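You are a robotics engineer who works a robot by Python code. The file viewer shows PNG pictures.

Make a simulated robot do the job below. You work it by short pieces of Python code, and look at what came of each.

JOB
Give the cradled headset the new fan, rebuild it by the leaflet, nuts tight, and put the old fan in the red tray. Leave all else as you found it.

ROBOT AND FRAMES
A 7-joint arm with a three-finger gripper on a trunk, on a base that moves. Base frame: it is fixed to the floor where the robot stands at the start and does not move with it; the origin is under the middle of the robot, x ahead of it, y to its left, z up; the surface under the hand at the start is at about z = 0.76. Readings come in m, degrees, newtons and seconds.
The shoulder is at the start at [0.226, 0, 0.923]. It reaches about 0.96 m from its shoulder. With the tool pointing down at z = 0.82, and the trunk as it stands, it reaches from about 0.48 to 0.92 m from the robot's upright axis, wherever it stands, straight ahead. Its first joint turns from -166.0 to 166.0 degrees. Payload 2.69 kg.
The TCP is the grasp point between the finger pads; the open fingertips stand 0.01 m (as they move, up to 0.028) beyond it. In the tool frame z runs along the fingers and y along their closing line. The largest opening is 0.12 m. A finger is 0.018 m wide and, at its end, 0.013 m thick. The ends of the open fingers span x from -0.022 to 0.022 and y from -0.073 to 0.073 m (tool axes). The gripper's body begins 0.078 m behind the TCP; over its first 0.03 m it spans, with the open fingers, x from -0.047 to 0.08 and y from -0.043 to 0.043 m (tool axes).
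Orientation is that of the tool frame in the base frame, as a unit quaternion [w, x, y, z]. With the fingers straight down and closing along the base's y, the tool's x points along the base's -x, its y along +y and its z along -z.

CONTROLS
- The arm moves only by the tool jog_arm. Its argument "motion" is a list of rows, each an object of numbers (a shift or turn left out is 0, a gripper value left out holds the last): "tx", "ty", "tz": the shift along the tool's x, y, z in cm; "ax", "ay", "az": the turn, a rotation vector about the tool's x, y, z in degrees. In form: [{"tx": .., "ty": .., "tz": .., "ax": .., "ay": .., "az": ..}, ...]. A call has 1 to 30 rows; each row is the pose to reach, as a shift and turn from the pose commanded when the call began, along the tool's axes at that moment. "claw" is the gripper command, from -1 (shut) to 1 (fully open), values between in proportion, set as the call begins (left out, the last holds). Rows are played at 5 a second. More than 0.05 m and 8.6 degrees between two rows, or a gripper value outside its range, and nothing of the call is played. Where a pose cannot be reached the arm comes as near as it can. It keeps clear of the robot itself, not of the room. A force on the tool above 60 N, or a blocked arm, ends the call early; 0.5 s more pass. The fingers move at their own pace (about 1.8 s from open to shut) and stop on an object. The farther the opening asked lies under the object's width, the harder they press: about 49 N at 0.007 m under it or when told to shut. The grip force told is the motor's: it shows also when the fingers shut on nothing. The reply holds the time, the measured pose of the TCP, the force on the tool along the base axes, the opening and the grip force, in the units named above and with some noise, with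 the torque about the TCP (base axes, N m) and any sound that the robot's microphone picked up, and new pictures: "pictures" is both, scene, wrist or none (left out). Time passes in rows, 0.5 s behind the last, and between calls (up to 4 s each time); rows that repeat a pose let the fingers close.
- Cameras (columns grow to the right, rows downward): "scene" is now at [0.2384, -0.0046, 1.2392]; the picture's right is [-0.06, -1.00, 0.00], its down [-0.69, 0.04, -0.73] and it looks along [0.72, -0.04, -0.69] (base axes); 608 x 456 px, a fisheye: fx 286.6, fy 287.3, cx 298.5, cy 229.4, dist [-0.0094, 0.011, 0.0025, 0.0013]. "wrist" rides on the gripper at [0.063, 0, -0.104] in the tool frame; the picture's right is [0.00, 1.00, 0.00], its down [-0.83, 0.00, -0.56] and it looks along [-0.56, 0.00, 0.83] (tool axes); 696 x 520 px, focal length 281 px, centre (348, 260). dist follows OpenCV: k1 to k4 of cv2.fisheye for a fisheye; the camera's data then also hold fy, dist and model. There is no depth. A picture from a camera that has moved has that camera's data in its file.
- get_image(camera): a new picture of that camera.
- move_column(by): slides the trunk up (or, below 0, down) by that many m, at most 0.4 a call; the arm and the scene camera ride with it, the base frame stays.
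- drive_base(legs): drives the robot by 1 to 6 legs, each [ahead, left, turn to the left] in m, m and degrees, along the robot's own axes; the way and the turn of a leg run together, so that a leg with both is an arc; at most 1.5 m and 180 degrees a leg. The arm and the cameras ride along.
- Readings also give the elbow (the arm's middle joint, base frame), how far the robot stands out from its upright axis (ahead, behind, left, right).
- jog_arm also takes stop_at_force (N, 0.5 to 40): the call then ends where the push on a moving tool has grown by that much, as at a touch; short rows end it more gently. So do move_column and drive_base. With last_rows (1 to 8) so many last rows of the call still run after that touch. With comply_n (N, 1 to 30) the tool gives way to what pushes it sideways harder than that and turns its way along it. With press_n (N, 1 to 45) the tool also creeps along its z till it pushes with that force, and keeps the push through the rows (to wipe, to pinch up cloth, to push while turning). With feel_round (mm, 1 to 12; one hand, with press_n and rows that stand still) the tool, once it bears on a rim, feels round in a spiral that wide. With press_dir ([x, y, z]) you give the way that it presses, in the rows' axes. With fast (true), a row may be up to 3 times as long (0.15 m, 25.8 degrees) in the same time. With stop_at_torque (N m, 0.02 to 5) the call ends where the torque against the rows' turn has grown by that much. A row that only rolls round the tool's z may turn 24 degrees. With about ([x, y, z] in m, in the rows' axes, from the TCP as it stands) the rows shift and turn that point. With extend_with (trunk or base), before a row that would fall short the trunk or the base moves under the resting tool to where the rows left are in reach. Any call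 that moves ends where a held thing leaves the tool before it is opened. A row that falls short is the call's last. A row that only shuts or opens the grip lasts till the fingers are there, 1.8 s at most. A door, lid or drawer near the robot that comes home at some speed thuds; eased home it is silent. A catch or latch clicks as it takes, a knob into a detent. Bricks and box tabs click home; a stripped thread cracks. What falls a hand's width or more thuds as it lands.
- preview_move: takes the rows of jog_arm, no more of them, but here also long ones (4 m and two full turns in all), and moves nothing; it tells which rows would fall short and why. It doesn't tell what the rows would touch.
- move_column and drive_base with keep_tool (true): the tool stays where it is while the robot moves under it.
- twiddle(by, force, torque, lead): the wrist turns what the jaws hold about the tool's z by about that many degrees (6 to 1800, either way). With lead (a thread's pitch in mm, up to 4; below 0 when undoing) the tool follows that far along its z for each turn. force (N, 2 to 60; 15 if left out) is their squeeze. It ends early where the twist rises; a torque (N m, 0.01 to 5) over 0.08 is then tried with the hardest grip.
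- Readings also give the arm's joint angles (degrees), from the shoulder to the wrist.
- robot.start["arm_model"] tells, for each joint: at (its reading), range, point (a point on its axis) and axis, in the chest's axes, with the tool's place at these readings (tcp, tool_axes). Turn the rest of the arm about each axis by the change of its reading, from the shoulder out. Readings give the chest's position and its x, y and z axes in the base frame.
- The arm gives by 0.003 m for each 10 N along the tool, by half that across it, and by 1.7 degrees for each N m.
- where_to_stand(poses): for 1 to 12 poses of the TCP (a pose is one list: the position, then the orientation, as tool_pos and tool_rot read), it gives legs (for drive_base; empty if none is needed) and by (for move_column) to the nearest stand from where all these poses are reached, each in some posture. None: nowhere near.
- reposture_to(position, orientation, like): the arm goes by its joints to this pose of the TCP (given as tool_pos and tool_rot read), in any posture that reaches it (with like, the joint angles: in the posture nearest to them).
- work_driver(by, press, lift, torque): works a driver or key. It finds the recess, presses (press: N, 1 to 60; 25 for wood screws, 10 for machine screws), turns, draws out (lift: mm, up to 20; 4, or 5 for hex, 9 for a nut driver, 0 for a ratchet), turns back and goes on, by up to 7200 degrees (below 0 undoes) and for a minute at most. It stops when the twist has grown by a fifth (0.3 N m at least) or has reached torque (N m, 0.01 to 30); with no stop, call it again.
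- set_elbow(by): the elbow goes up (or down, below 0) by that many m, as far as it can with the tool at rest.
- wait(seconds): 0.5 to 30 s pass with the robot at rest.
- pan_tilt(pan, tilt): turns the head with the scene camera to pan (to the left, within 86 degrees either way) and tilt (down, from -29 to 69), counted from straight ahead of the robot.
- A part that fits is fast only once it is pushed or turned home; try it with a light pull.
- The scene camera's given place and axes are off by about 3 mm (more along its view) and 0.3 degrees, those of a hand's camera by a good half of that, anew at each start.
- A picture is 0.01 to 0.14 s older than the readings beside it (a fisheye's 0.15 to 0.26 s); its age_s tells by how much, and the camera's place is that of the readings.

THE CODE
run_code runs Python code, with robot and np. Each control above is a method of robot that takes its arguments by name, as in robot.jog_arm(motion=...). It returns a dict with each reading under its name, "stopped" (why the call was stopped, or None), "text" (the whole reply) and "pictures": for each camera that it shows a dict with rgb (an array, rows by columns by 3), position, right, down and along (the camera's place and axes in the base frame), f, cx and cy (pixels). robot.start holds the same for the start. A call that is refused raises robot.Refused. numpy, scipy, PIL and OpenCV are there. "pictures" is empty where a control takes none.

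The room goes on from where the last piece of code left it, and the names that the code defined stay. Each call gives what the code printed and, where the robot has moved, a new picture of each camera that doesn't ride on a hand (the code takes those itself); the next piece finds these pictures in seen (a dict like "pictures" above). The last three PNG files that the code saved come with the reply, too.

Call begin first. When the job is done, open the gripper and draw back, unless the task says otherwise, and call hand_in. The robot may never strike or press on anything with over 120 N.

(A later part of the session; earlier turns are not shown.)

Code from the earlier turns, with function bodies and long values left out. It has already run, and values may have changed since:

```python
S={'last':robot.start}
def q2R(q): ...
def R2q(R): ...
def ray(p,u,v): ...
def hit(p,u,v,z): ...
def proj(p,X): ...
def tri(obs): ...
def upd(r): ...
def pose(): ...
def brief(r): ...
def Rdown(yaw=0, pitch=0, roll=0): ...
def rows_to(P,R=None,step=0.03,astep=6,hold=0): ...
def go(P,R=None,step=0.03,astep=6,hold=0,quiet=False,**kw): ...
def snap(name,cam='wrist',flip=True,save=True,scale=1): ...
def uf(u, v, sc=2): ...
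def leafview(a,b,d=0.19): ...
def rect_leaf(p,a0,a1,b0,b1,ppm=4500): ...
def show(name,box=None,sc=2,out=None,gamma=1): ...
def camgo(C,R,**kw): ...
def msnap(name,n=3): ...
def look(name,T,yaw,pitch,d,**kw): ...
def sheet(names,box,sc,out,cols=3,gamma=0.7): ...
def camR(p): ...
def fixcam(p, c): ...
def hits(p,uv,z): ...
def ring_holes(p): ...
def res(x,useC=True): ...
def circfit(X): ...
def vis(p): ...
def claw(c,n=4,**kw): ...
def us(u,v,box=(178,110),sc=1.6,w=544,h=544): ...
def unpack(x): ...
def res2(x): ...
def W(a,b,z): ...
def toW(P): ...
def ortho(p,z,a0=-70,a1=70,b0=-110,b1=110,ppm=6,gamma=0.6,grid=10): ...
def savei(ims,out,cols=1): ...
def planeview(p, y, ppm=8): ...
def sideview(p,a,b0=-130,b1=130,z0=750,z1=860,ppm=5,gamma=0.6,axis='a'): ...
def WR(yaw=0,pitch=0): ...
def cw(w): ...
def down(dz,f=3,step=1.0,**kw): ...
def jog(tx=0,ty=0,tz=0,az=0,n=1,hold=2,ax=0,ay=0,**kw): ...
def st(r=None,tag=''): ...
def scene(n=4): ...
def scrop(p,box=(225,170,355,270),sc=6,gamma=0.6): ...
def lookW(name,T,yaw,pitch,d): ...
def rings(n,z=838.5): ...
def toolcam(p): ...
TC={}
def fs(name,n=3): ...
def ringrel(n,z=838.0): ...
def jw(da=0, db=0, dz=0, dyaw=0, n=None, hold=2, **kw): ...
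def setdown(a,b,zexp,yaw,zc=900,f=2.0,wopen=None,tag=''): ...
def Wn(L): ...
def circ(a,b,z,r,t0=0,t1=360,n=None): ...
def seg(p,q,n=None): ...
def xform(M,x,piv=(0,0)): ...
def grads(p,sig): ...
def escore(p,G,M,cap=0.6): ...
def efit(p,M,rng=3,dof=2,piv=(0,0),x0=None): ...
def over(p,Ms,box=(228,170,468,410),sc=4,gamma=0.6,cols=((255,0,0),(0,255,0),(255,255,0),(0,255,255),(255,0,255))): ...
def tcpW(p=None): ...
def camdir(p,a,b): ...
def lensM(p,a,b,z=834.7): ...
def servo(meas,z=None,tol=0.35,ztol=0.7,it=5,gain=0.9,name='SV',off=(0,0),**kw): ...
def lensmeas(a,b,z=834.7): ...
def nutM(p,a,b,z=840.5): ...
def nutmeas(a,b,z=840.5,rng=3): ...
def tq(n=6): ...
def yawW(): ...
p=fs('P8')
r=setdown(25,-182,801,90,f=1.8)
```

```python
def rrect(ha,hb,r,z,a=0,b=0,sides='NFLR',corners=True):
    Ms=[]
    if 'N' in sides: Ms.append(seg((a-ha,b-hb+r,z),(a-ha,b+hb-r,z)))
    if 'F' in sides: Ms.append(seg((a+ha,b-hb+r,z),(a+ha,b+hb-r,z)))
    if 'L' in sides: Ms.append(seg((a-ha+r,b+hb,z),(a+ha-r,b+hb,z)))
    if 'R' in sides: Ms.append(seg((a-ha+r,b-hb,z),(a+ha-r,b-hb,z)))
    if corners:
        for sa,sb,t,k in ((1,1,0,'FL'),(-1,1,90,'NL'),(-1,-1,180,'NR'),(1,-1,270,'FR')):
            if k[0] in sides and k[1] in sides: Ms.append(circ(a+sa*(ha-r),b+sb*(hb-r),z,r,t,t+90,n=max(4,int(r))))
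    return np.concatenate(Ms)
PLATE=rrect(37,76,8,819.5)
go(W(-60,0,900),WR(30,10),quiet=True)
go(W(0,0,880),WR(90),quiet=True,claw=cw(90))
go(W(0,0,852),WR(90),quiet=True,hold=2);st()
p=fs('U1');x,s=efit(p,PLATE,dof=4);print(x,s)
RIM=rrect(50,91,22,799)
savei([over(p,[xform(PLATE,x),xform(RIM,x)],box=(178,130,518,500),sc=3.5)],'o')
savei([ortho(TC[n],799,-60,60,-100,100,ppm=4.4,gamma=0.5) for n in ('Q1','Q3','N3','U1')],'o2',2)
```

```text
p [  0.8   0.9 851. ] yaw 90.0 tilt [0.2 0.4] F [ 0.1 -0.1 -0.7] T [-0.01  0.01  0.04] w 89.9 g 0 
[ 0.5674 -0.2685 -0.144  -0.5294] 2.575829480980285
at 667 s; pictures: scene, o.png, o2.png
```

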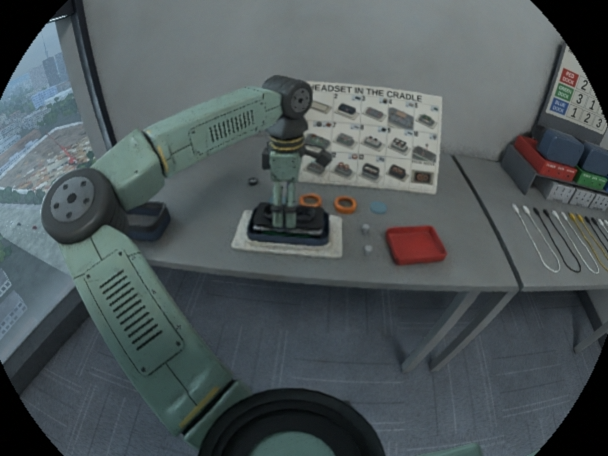

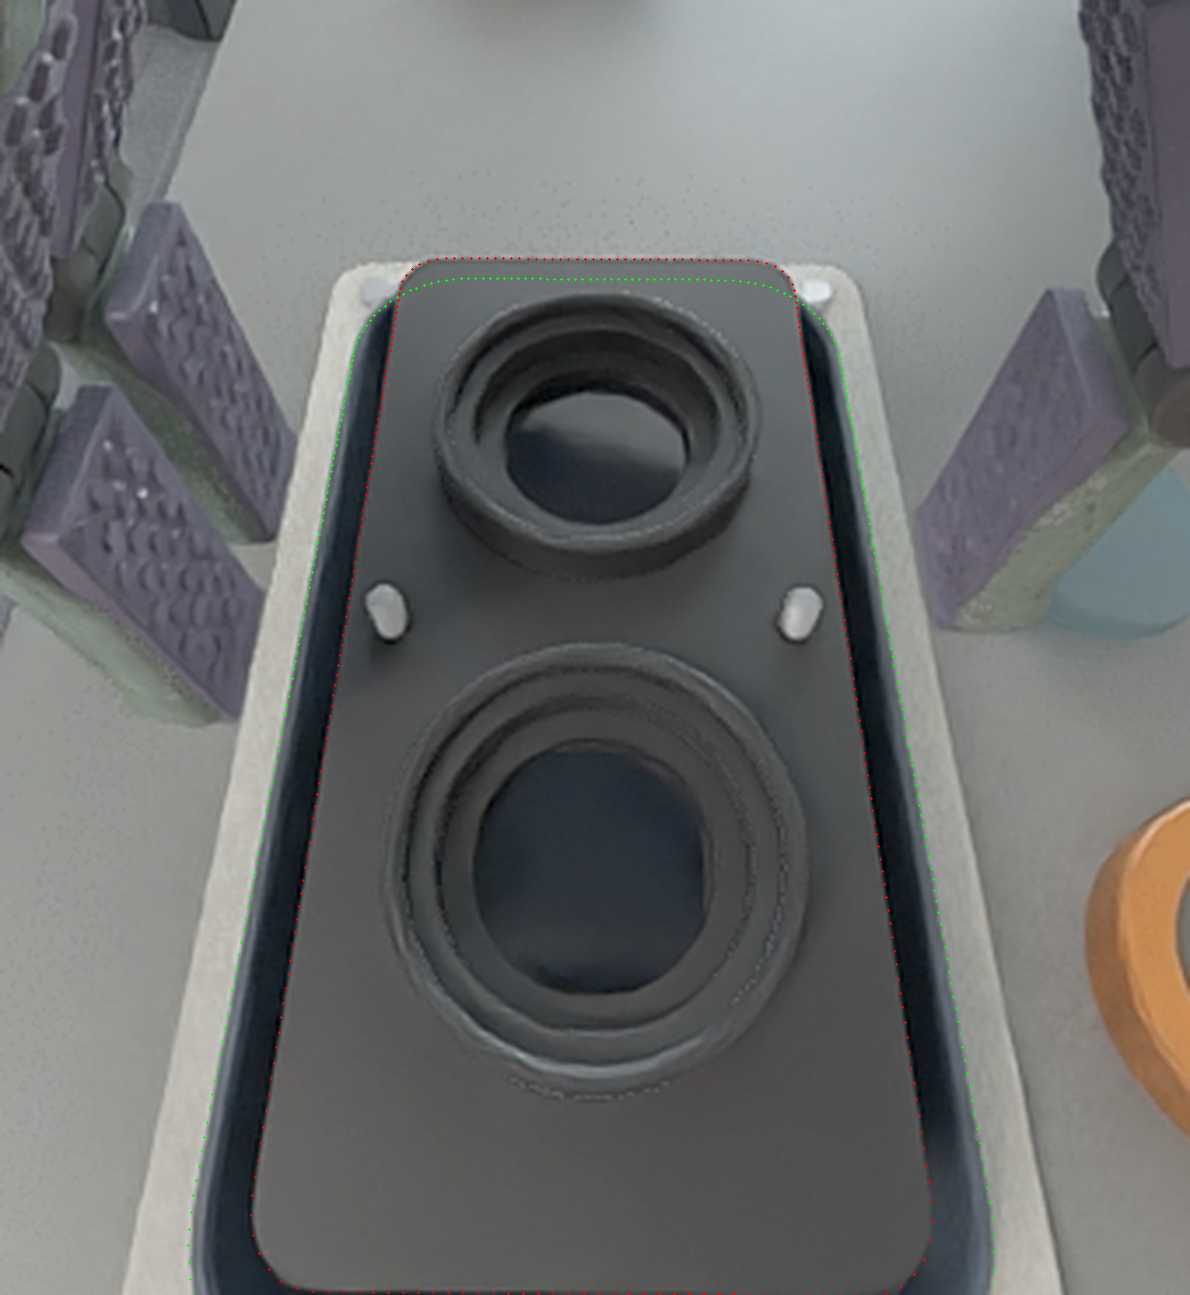

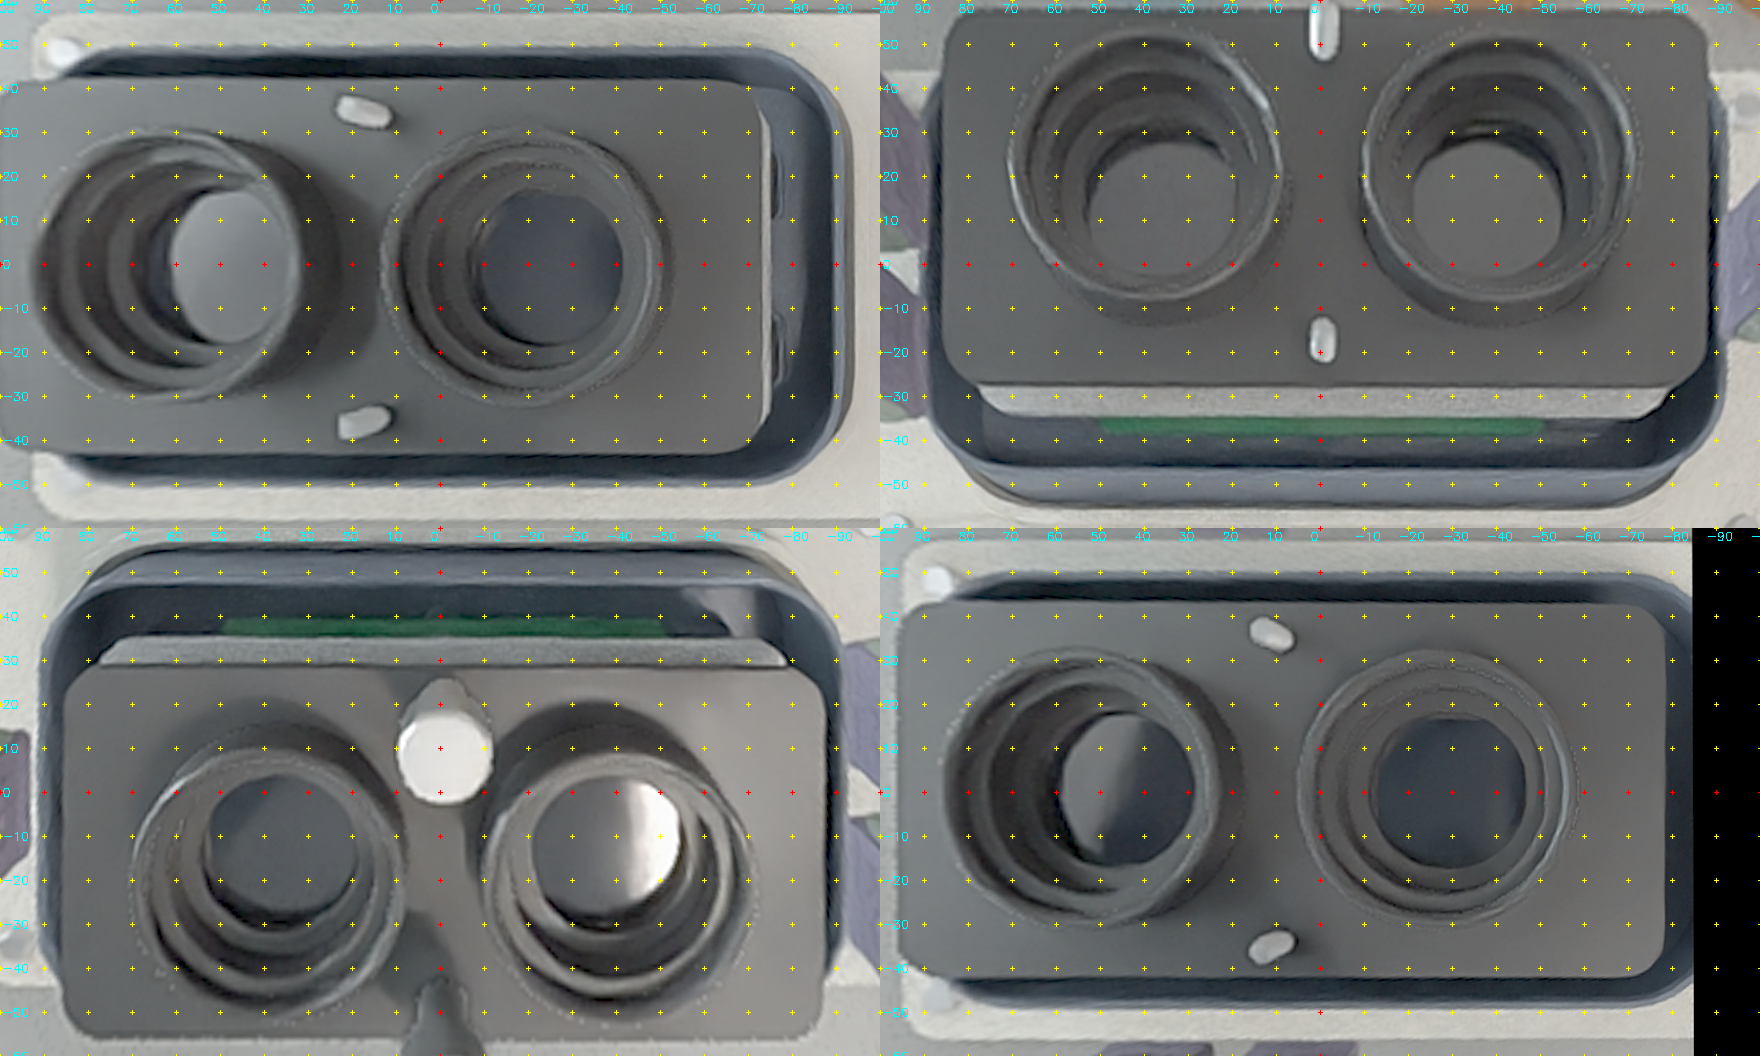

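```python
RIM=rrect(49.7,90.7,22,799)
def fitW(p,M,rng=2.5,dof=4,piv=(0,0),x0=None):
    x,s=efit(p,M,rng=rng,dof=dof,piv=piv,x0=x0);return x,s
def platemeas(b0=-15):
    def f(p):
        x,s=fitW(p,PLATE);S['x']=x;return x[:2]+[0,b0]-tcpW(p)[:2]
    return f
jw(0,-15,-8)
jw(0,0,834.5-tcpW()[2],stop_at_force=4)
p=servo(platemeas(),None,tol=0.5,it=4,stop_at_force=4);print(S['x'],'true z',tcpW()[2]-S['x'][3],yawW())
claw(cw(70),6);st()
p=fs('U2');xp,s=fitW(p,PLATE);print(xp,s)
RIMV=rrect(49.7,90.7,22,799,sides='NFR')
xr,s=fitW(p,RIMV);print(xr,s)
savei([over(p,[xform(PLATE,xp),xform(RIMV,xr)],box=(158,130,538,520),sc=3.2)],'o')
```

```text
rel [-0.76  0.6 ] z 833.7 F [0.1 0.7 0.2]
  rel [ 0.35 -0.26] z 834.8 F [-0.2  0.1 -0.3]
[ 0.2133  0.4609 -0.1015  0.5796] true z 834.2203809980566 89.9584580064046
 p [ -0.1 -14.3 834.8] yaw 90.0 tilt [0.2 0.4] F [-0.2  0.3  0. ] T [0.01 0.01 0.04] w 74.0 g 23 
[-0.1129  0.5034 -0.116   0.4893] 2.205837630026834
[ 0.1255 -0.8662  0.0147  0.5391] 2.057187980152804
at 673 s; pictures: scene, o.png
```

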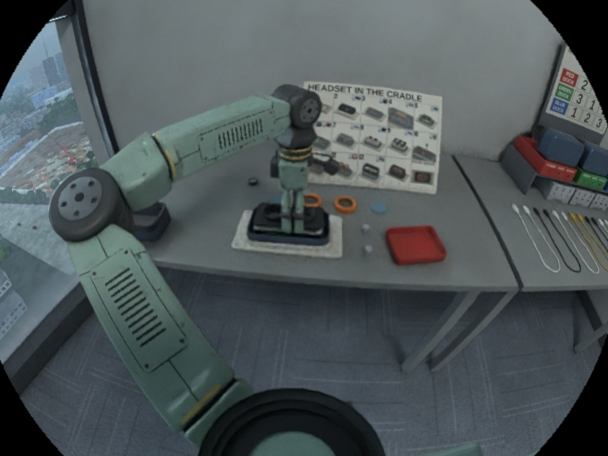

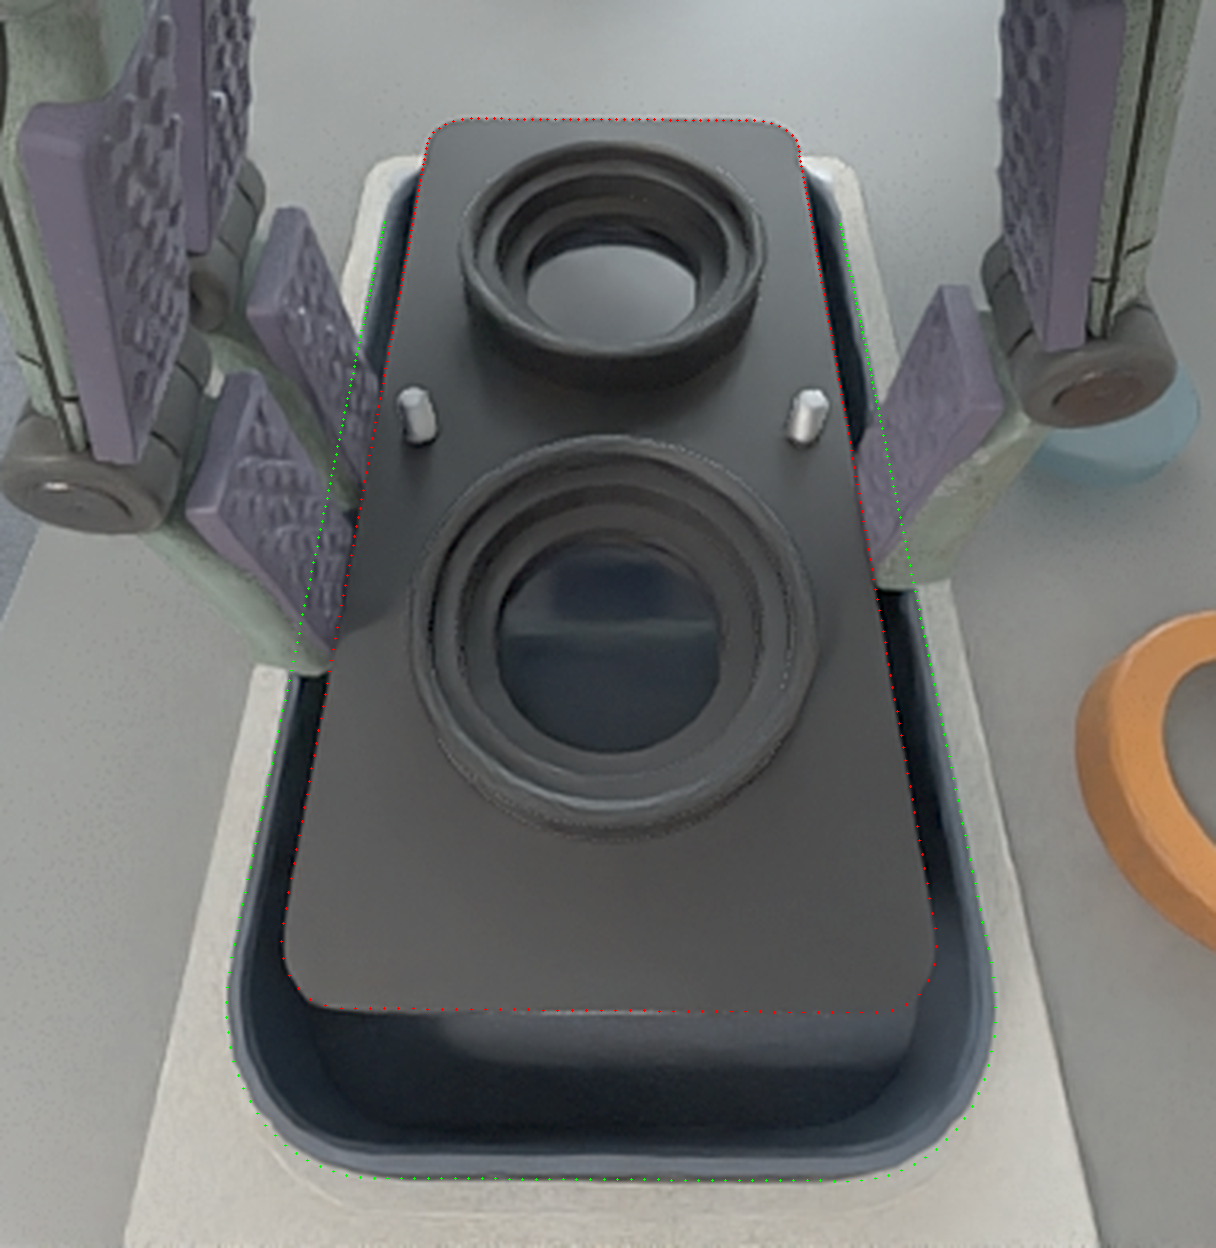

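```python
PLATE_GRIP=tcpW()
for i in range(4):
    r=jog(tz=-3,n=3,hold=2,stop_at_force=5);st();p=fs(f'U3{i}')
    xp,s=fitW(p,PLATE,x0=[0,0,0,tcpW()[2]-PLATE_GRIP[2]]);xr,s2=fitW(p,RIMV);print('   ',xp,xr,xp-xr)
    if r['stopped']: break
sheet(['U30','U31','U32','U33'],(238,160,458,330),3.8,'sh',cols=2,gamma=0.55)
```

```text
p [  1.  -14.6 836. ] yaw 90.0 tilt [0.2 0.4] F [ 0.2 -0.  -0.6] T [-0.02 -0.02 -0.02] w 74.0 g 23 
    [ 1.0933  0.1782 -0.1727  1.6654] [ 1.3793 -0.6485 -0.0691 -0.2091] [-0.2859  0.8267 -0.1036  1.8745]
 p [ -0.2 -15.  839.3] yaw 90.0 tilt [0.2 0.4] F [-0.5  1.1 -0.4] T [0.05 0.01 0.  ] w 74.0 g 23 
    [-0.2069 -0.2986 -0.0997  5.0412] [ 0.0608  0.903   0.0081 -0.3691] [-0.2676 -1.2016 -0.1078  5.4103]
 p [ -0.2 -15.1 842.7] yaw 90.0 tilt [0.2 0.4] F [ 0.3  0.2 -0.6] T [-0.01 -0.01  0.  ] w 74.0 g 24 
    [-0.2727 -0.3924 -0.1851  8.2761] [-0.0712 -1.5131 -0.1319 -0.2735] [-0.2015  1.1208 -0.0532  8.5496]
 p [  0.8 -13.8 846. ] yaw 89.9 tilt [0.2 0.3] F [ 0.6  0.5 -0.1] T [-0.02 -0.    0.01] w 74.0 g 24 
    [ 0.8536  0.9082 -0.2807 11.4864] [ 0.9181 -1.2095 -0.0753 -0.2431] [-0.0645  2.1177 -0.2054 11.7295]
at 680 s; pictures: scene, sh.png
```

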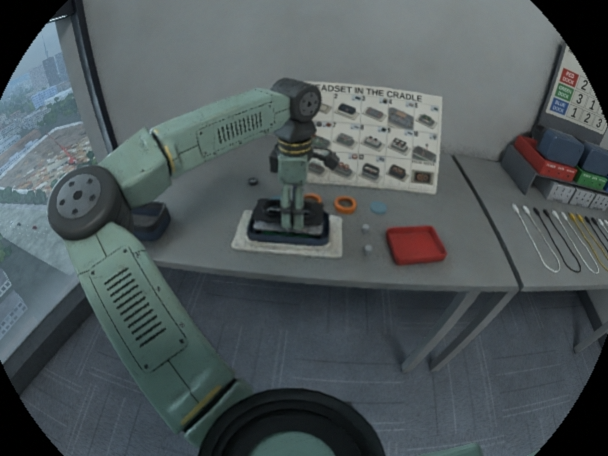

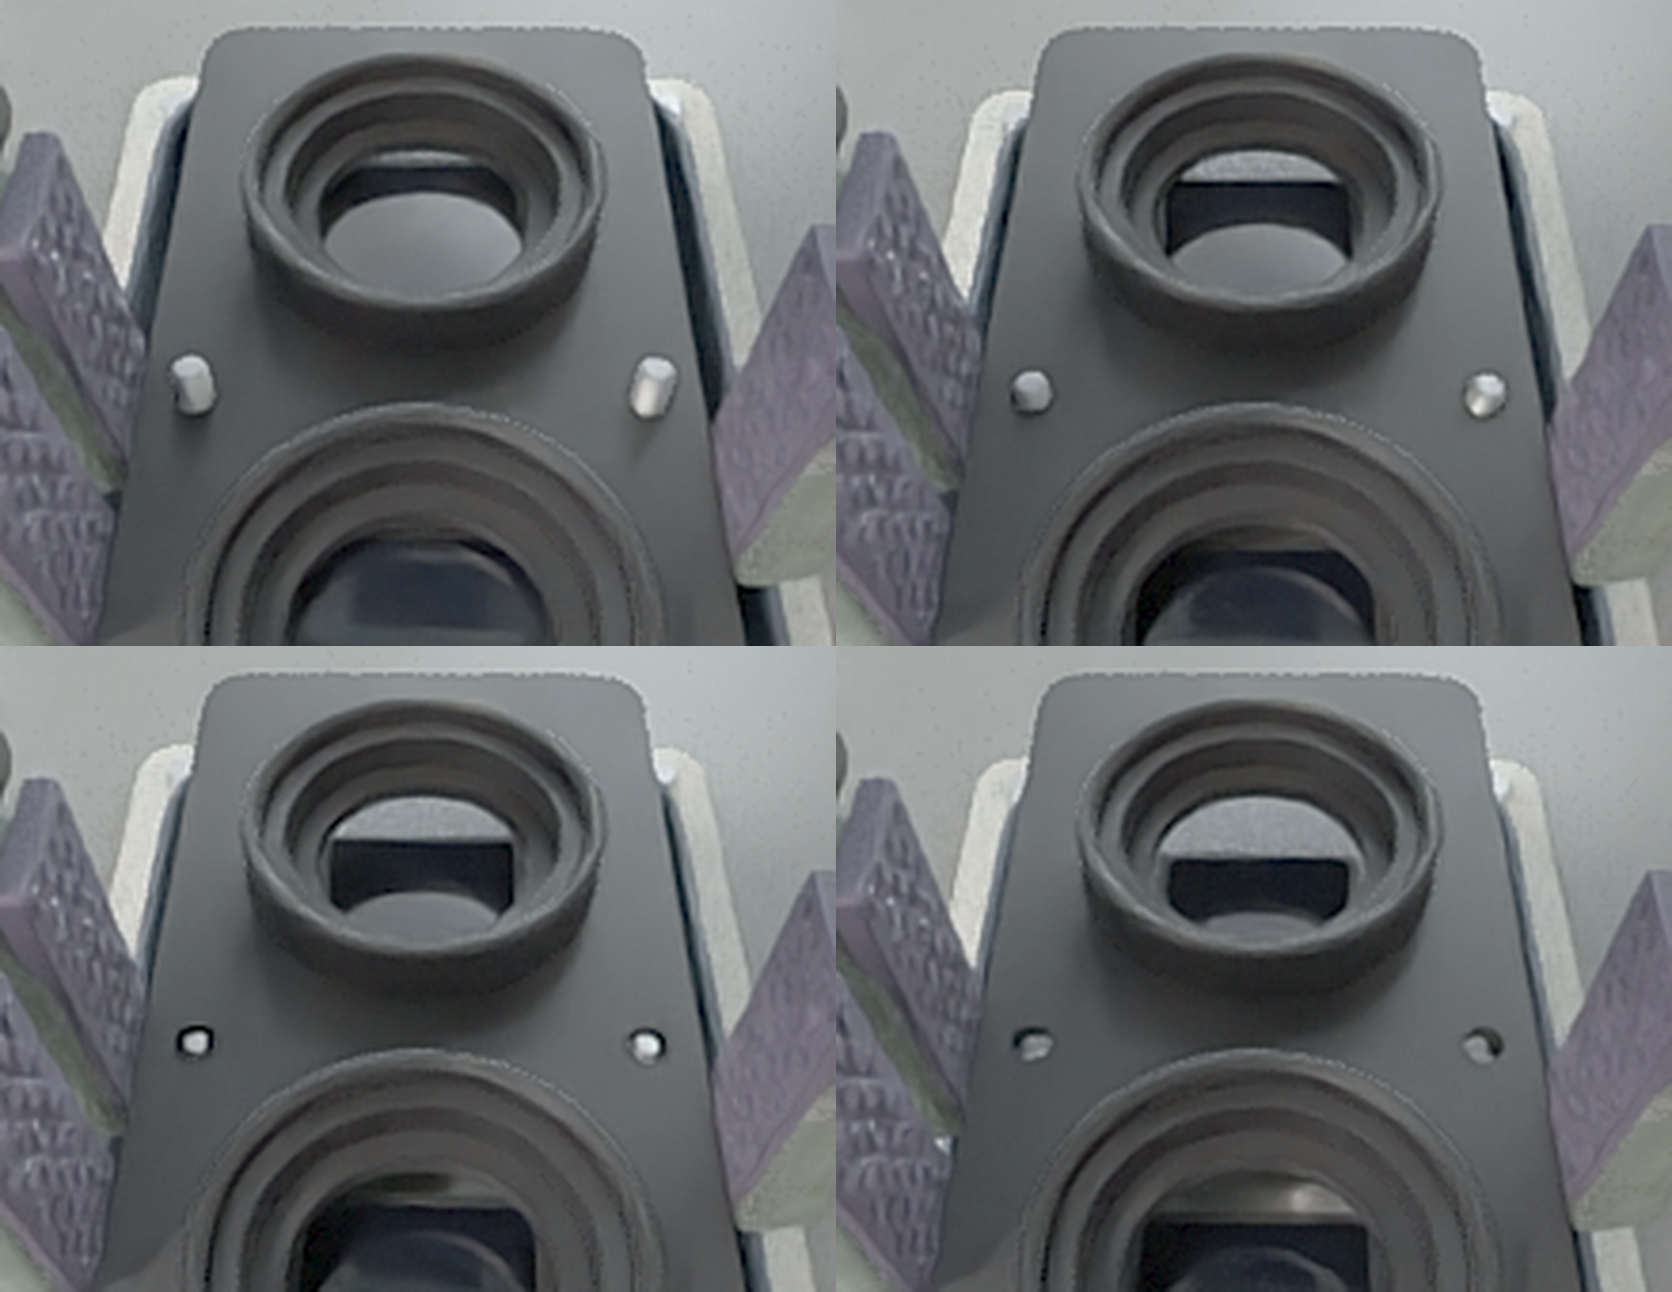

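```python
r=jog(tz=-50,n=6,hold=0)
r=setdown(-50,210,791,90,f=2)
PLATE_AT=tcpW()
assert r['stopped']
fs('U4')
claw(cw(90),5);st();fs('U5')
jog(tz=-110,n=7,hold=0)
go(W(0,0,900),WR(90),quiet=True,claw=1)
lookW('V1',W(0,0,810),90,0,0.17)
lookW('V2',W(0,0,810),45,0,0.17)
lookW('V3',W(0,0,810),0,0,0.17)
go(W(-75,0,842),WR(0,28),quiet=True,hold=1);fs('V4')
sheet(['V1','V2','V3','V4'],(178,150,518,420),2.6,'sh',cols=2,gamma=0.6)
savei([ortho(TC[n],z,-50,50,-85,85,ppm=5) for z in (806,815) for n in ('V1','V3')],'o2',2)
```

```text
p [-51.3 210.7 790.5] yaw 89.9 tilt [ 0.2 -0.3] F [ 0.2 -0.3  1. ] T [ 0.09 -0.03 -0.01] w 74.0 g 23 stopped in row 16: the force on the tool changed by as much as was asked; the commanded pose now lies on the row's line, as far along as the tool got
 p [-51.3 210.7 790.5] yaw 89.9 tilt [ 0.2 -0.3] F [0.  0.1 0.2] T [0.   0.   0.01] w 90.6 g 0
at 705 s; pictures: scene, sh.png, o2.png
```

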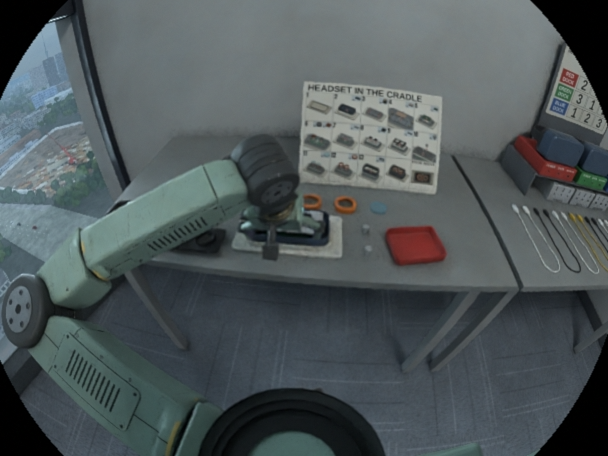

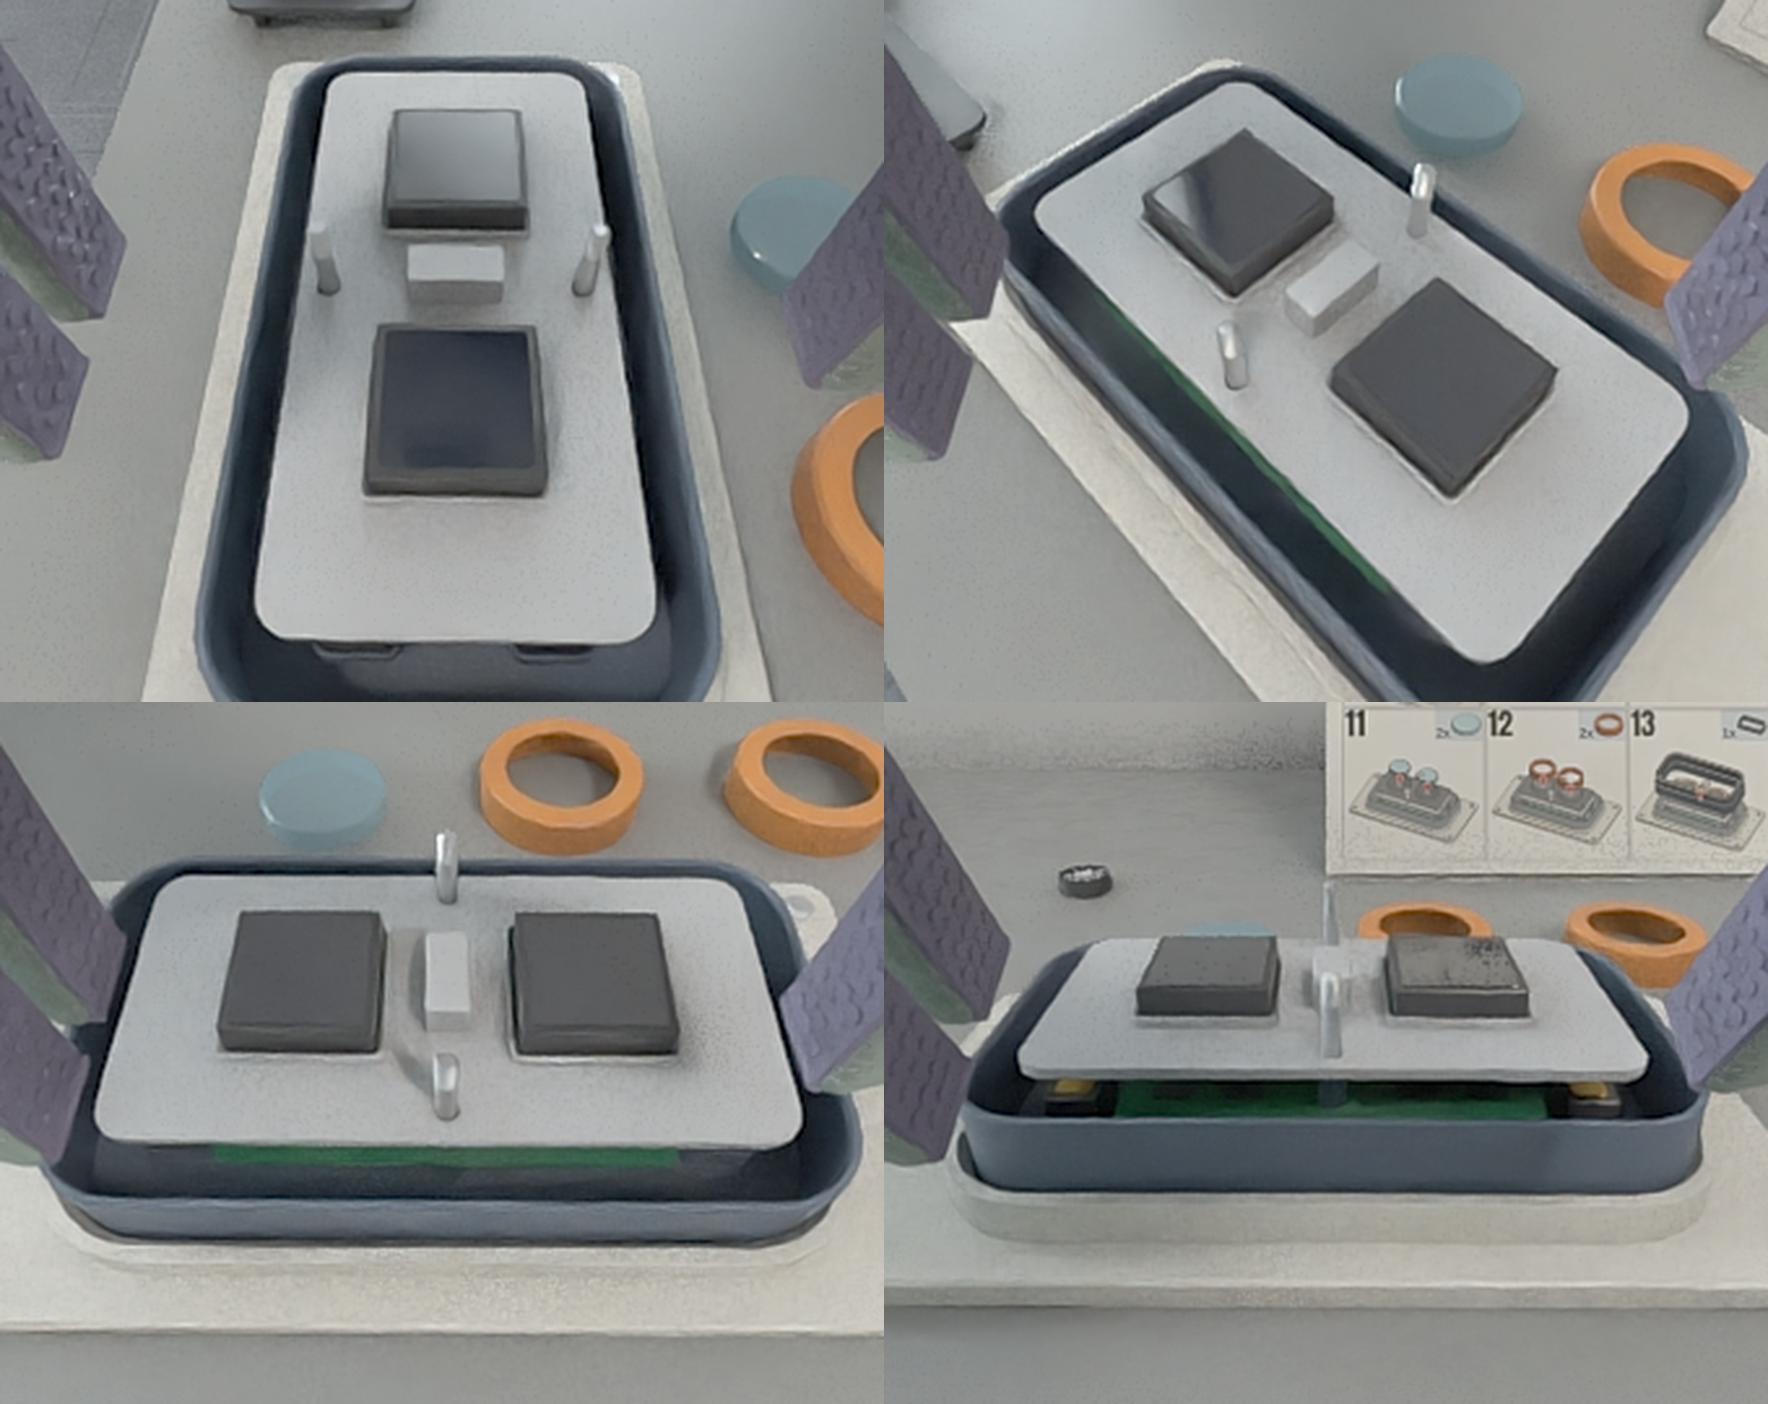

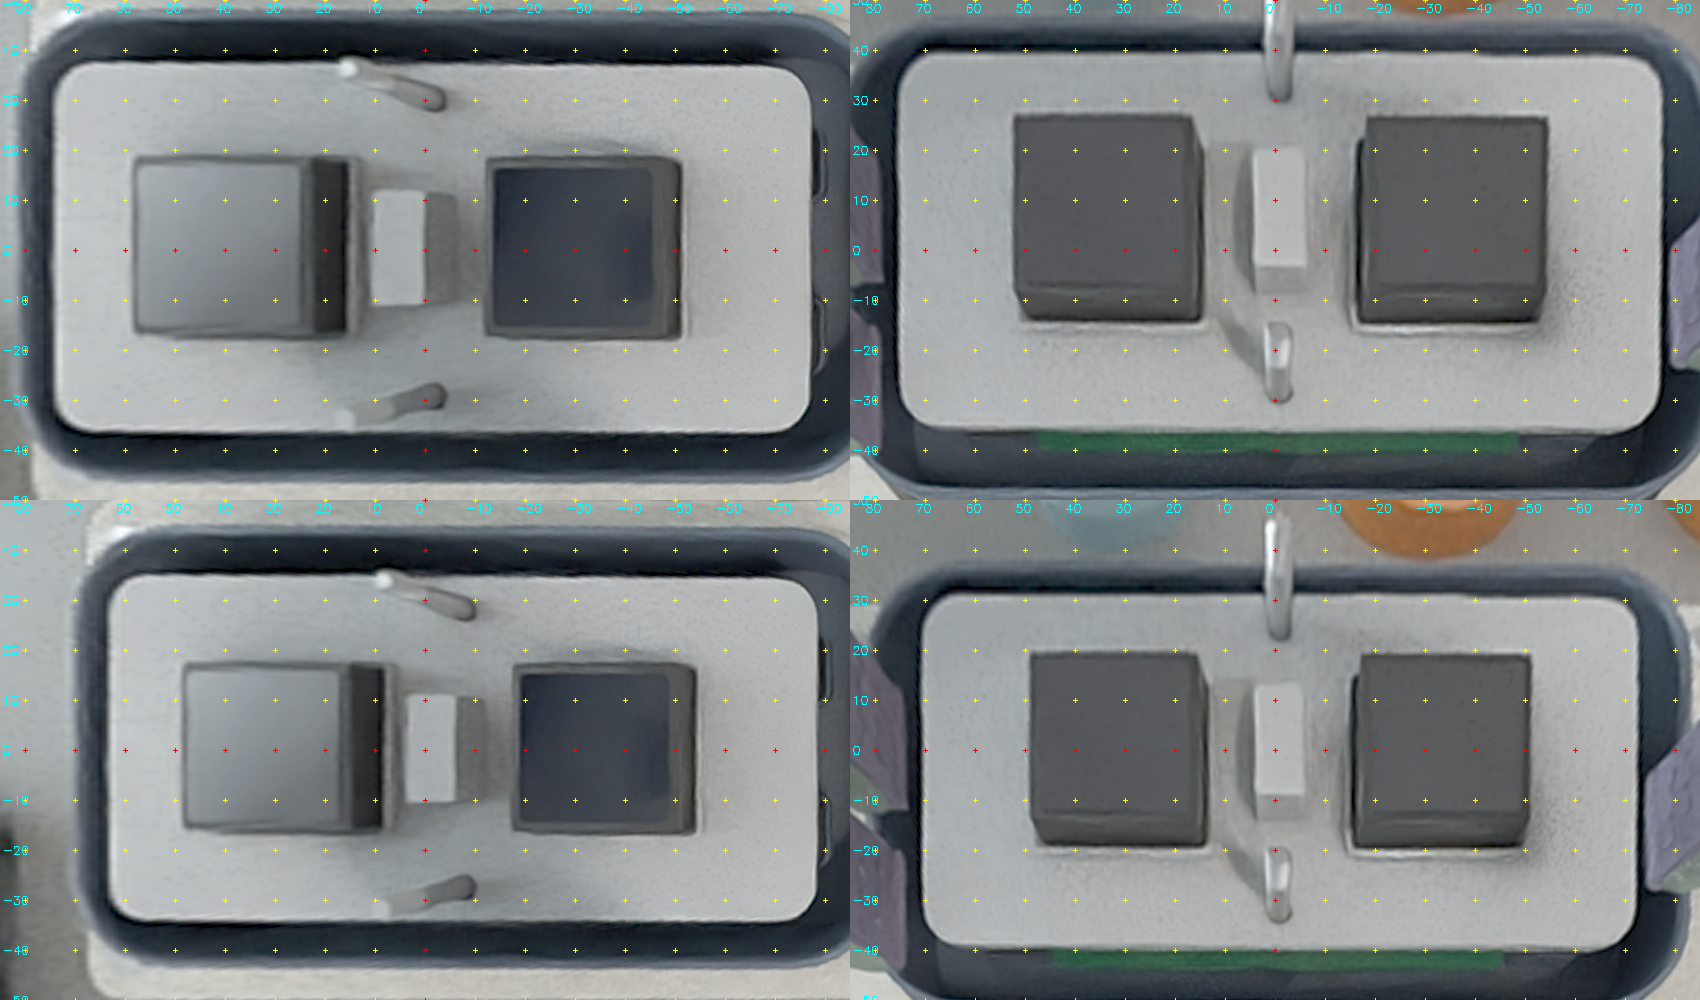

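```python
CARR=rrect(37,76,8,806.5)
for n in ('V1','V2','V3'):
    print(n,fitW(TC[n],CARR,rng=3))
go(W(-60,10,900),WR(30,10),quiet=True)
go(W(0,32.7,870),WR(90),quiet=True,claw=cw(44))
go(W(0,32.7,848),WR(90),quiet=True,hold=2);st()
p=fs('D1');xc,s=fitW(p,CARR);print(xc,s)
def dispM(a,b,z=815): return rrect(17,17,0.5,z,a,b,sides='NFL',corners=False)
xd,s=fitW(p,dispM(0,32.7),dof=3,piv=(0,32.7));print(xd,s)
savei([over(p,[xform(CARR,xc),xform(dispM(0,32.7),xd,(0,32.7)),xform(rrect(19,19,.5,808.3,0,32.7),xc)],box=(248,190,448,410),sc=5.5)],'o')
savei([sideview(TC['V4'],-17,-60,60,795,830,12)],'o2')
```

```text
V1 (array([ 0.4645, -0.8764, -0.1933, -1.0991]), np.float64(3.326191380005023))
V2 (array([ 0.7788, -0.5262, -0.2968, -0.8198]), np.float64(3.228064934850548))
V3 (array([ 1.2526, -0.8762, -0.1746,  0.2142]), np.float64(3.016825223723653))
 p [ -2.3  31.7 849.4] yaw 90.1 tilt [-0.1  0.4] F [ 0.   0.3 -0.4] T [ 0.01 -0.02  0.01] w 44.3 g 0 
[-1.6073 -0.0503 -0.411   0.5272] 1.8404249382328715
[-2.6041 -0.0225  0.1761] 2.0502261608311025
at 711 s; pictures: scene, o.png, o2.png
```

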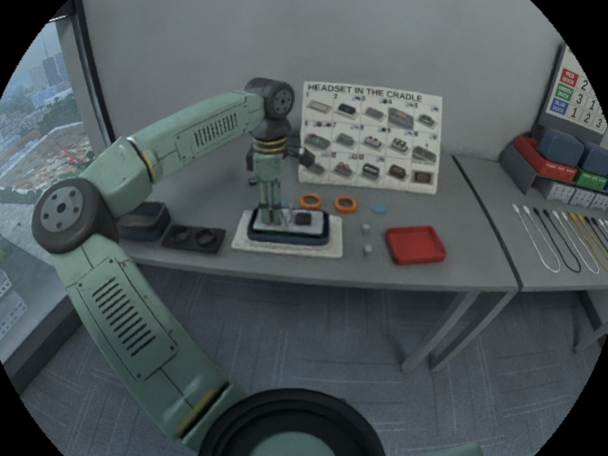

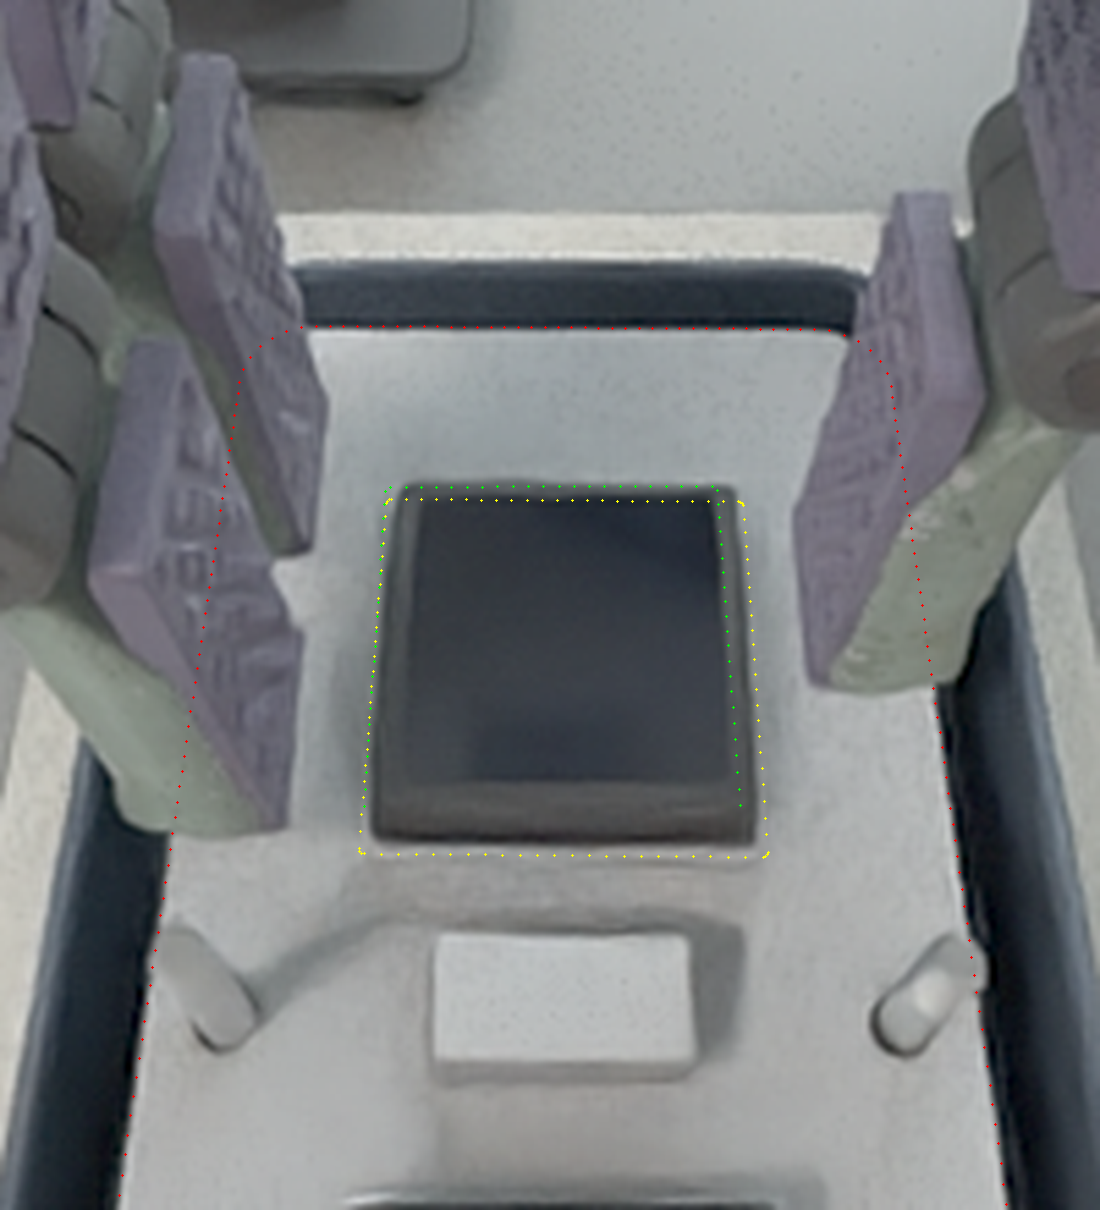

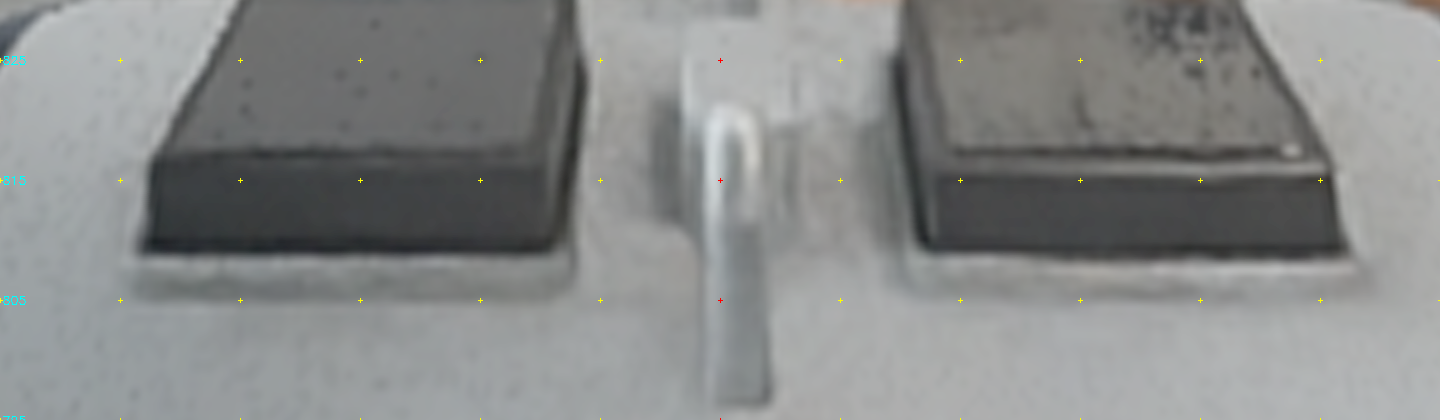

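```python
def servo4(M,tgt,z=None,tol=0.4,ztol=0.6,it=6,gain=0.85,piv=(0,0),x0=None,rng=2.5,**kw):
    # M: model in work coords; tgt: wanted TCP (a,b) in the model's frame; z likewise
    for i in range(it):
        p=fs('SV',2);x,s=efit(p,M,rng=rng,dof=4,piv=piv,x0=x0);S['x']=x;S['fit']=xform(M,x,piv)
        t=xform(np.array([[tgt[0],tgt[1],0,1,0,0.]]),x,piv)[0,:2]
        rel=t-tcpW(p)[:2];zt=tcpW(p)[2]-x[3];dz=0 if z is None else z-zt
        print('  rel',rel.round(2),'zt %.1f'%zt,'yawfit %.2f'%x[2],'s %.2f'%s,'F',np.round(S['last'].get('mean force'),1))
        S['rel']=rel;S['zt']=zt
        if (np.abs(rel).max()<tol and abs(dz)<ztol) or i==it-1: return p
        r=jw(rel[0]*gain,rel[1]*gain,dz*(0.9 if abs(dz)>3 else 0.7) if abs(dz)>=ztol else 0,**kw)
        if r['stopped']: st();return fs('SV',2)
CD=np.r_[CARR,rrect(17.2,17.2,.5,815,0,32.7,sides='NFL',corners=False),rrect(17.2,17.2,.5,815,0,-32.7,sides='NFL',corners=False)]
p=servo4(CD,(0,32.7),835.5,stop_at_force=4)
im1=over(p,[S['fit']],box=(248,190,448,390),sc=4)
claw(cw(32),6);st();DISP_GRIP=S['zt']
p=fs('D2')
savei([im1,over(p,[],box=(248,190,448,390),sc=4)],'o',2)
```

```text
rel [0.86 0.55] zt 848.4 yawfit -0.37 s 1.96 F [-0.  -0.   0.2]
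  rel [ 0.24 -0.52] zt 837.8 yawfit -0.30 s 1.88 F [ 0.  -0.2  0.2]
  rel [-0.8 -0.3] zt 835.3 yawfit -0.36 s 1.82 F [ 0.1 -0.5 -0.2]
  rel [ 0.27 -0.27] zt 835.3 yawfit -0.47 s 1.83 F [ 0.2 -0.   0.2]
 p [ -0.2  33.3 834.9] yaw 90.0 tilt [0.  0.4] F [-0.2  0.2  1.8] T [ 0.06 -0.   -0.02] w 33.9 g 13
at 718 s; pictures: scene, o.png
```

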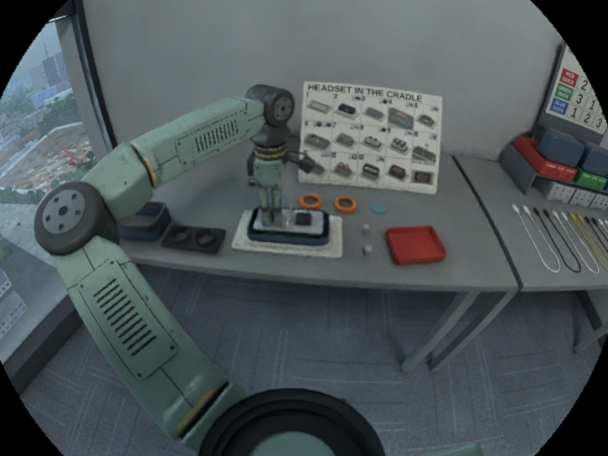

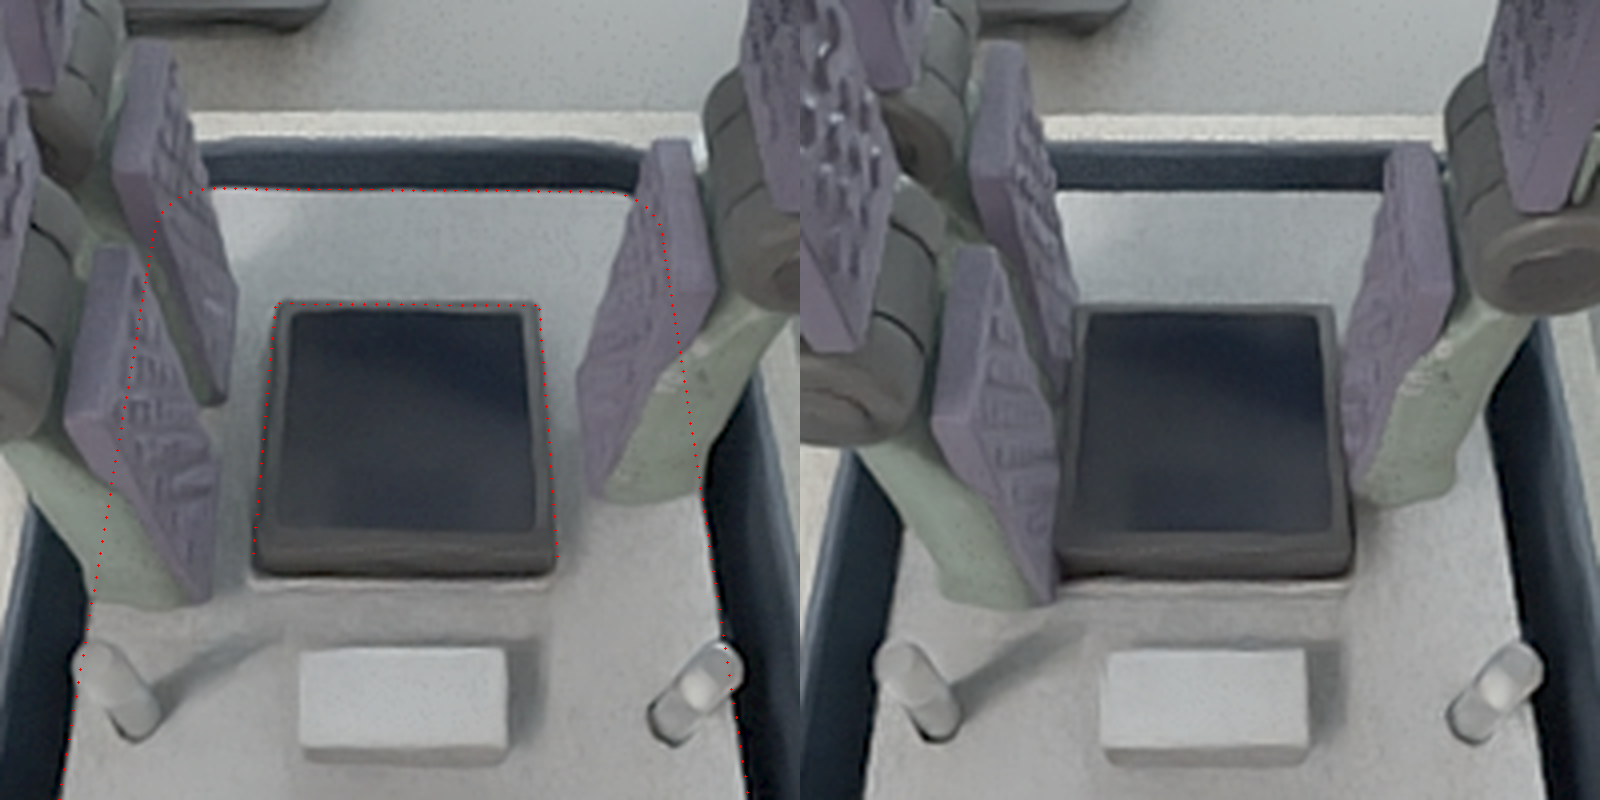

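```python
for i in range(3):
    r=jog(tz=-2,n=2,hold=3,stop_at_force=4);st()
p=fs('D3');print(fitW(p,CARR),tcpW())
r=jog(tz=-30,n=6,hold=2);st()
p=fs('D4');print(fitW(p,CARR),tcpW())
sheet(['D3','D4'],(248,190,448,420),4,'sh',gamma=0.6)
```

```text
p [ -0.7  33.  836. ] yaw 89.9 tilt [0.1 0.2] F [ 0.2 -0.2 -0.1] T [-0.01 -0.02 -0.03] w 33.9 g 13 
 p [ -0.5  32.1 839.4] yaw 89.9 tilt [0.1 0.2] F [-0.2 -0.3 -0.4] T [-0.05  0.    0.04] w 33.9 g 14 
 p [ -0.6  31.8 840.9] yaw 89.9 tilt [0.1 0.2] F [ 0.   0.2 -0. ] T [0.02 0.02 0.01] w 33.9 g 14 
(array([-0.5436, -0.5609,  0.0954, -0.1907]), np.float64(1.92478609713043)) [ -0.6469  31.8499 840.8   ]
 p [ -0.4  31.3 871.1] yaw 89.9 tilt [0.1 0.2] F [-0.2 -0.6 -0.1] T [-0.01 -0.03 -0.01] w 33.9 g 14 
(array([-0.0508,  2.0302,  0.1579, -0.6075]), np.float64(1.8251709042413238)) [ -0.3519  31.2904 871.    ]
at 724 s; pictures: scene, sh.png
```

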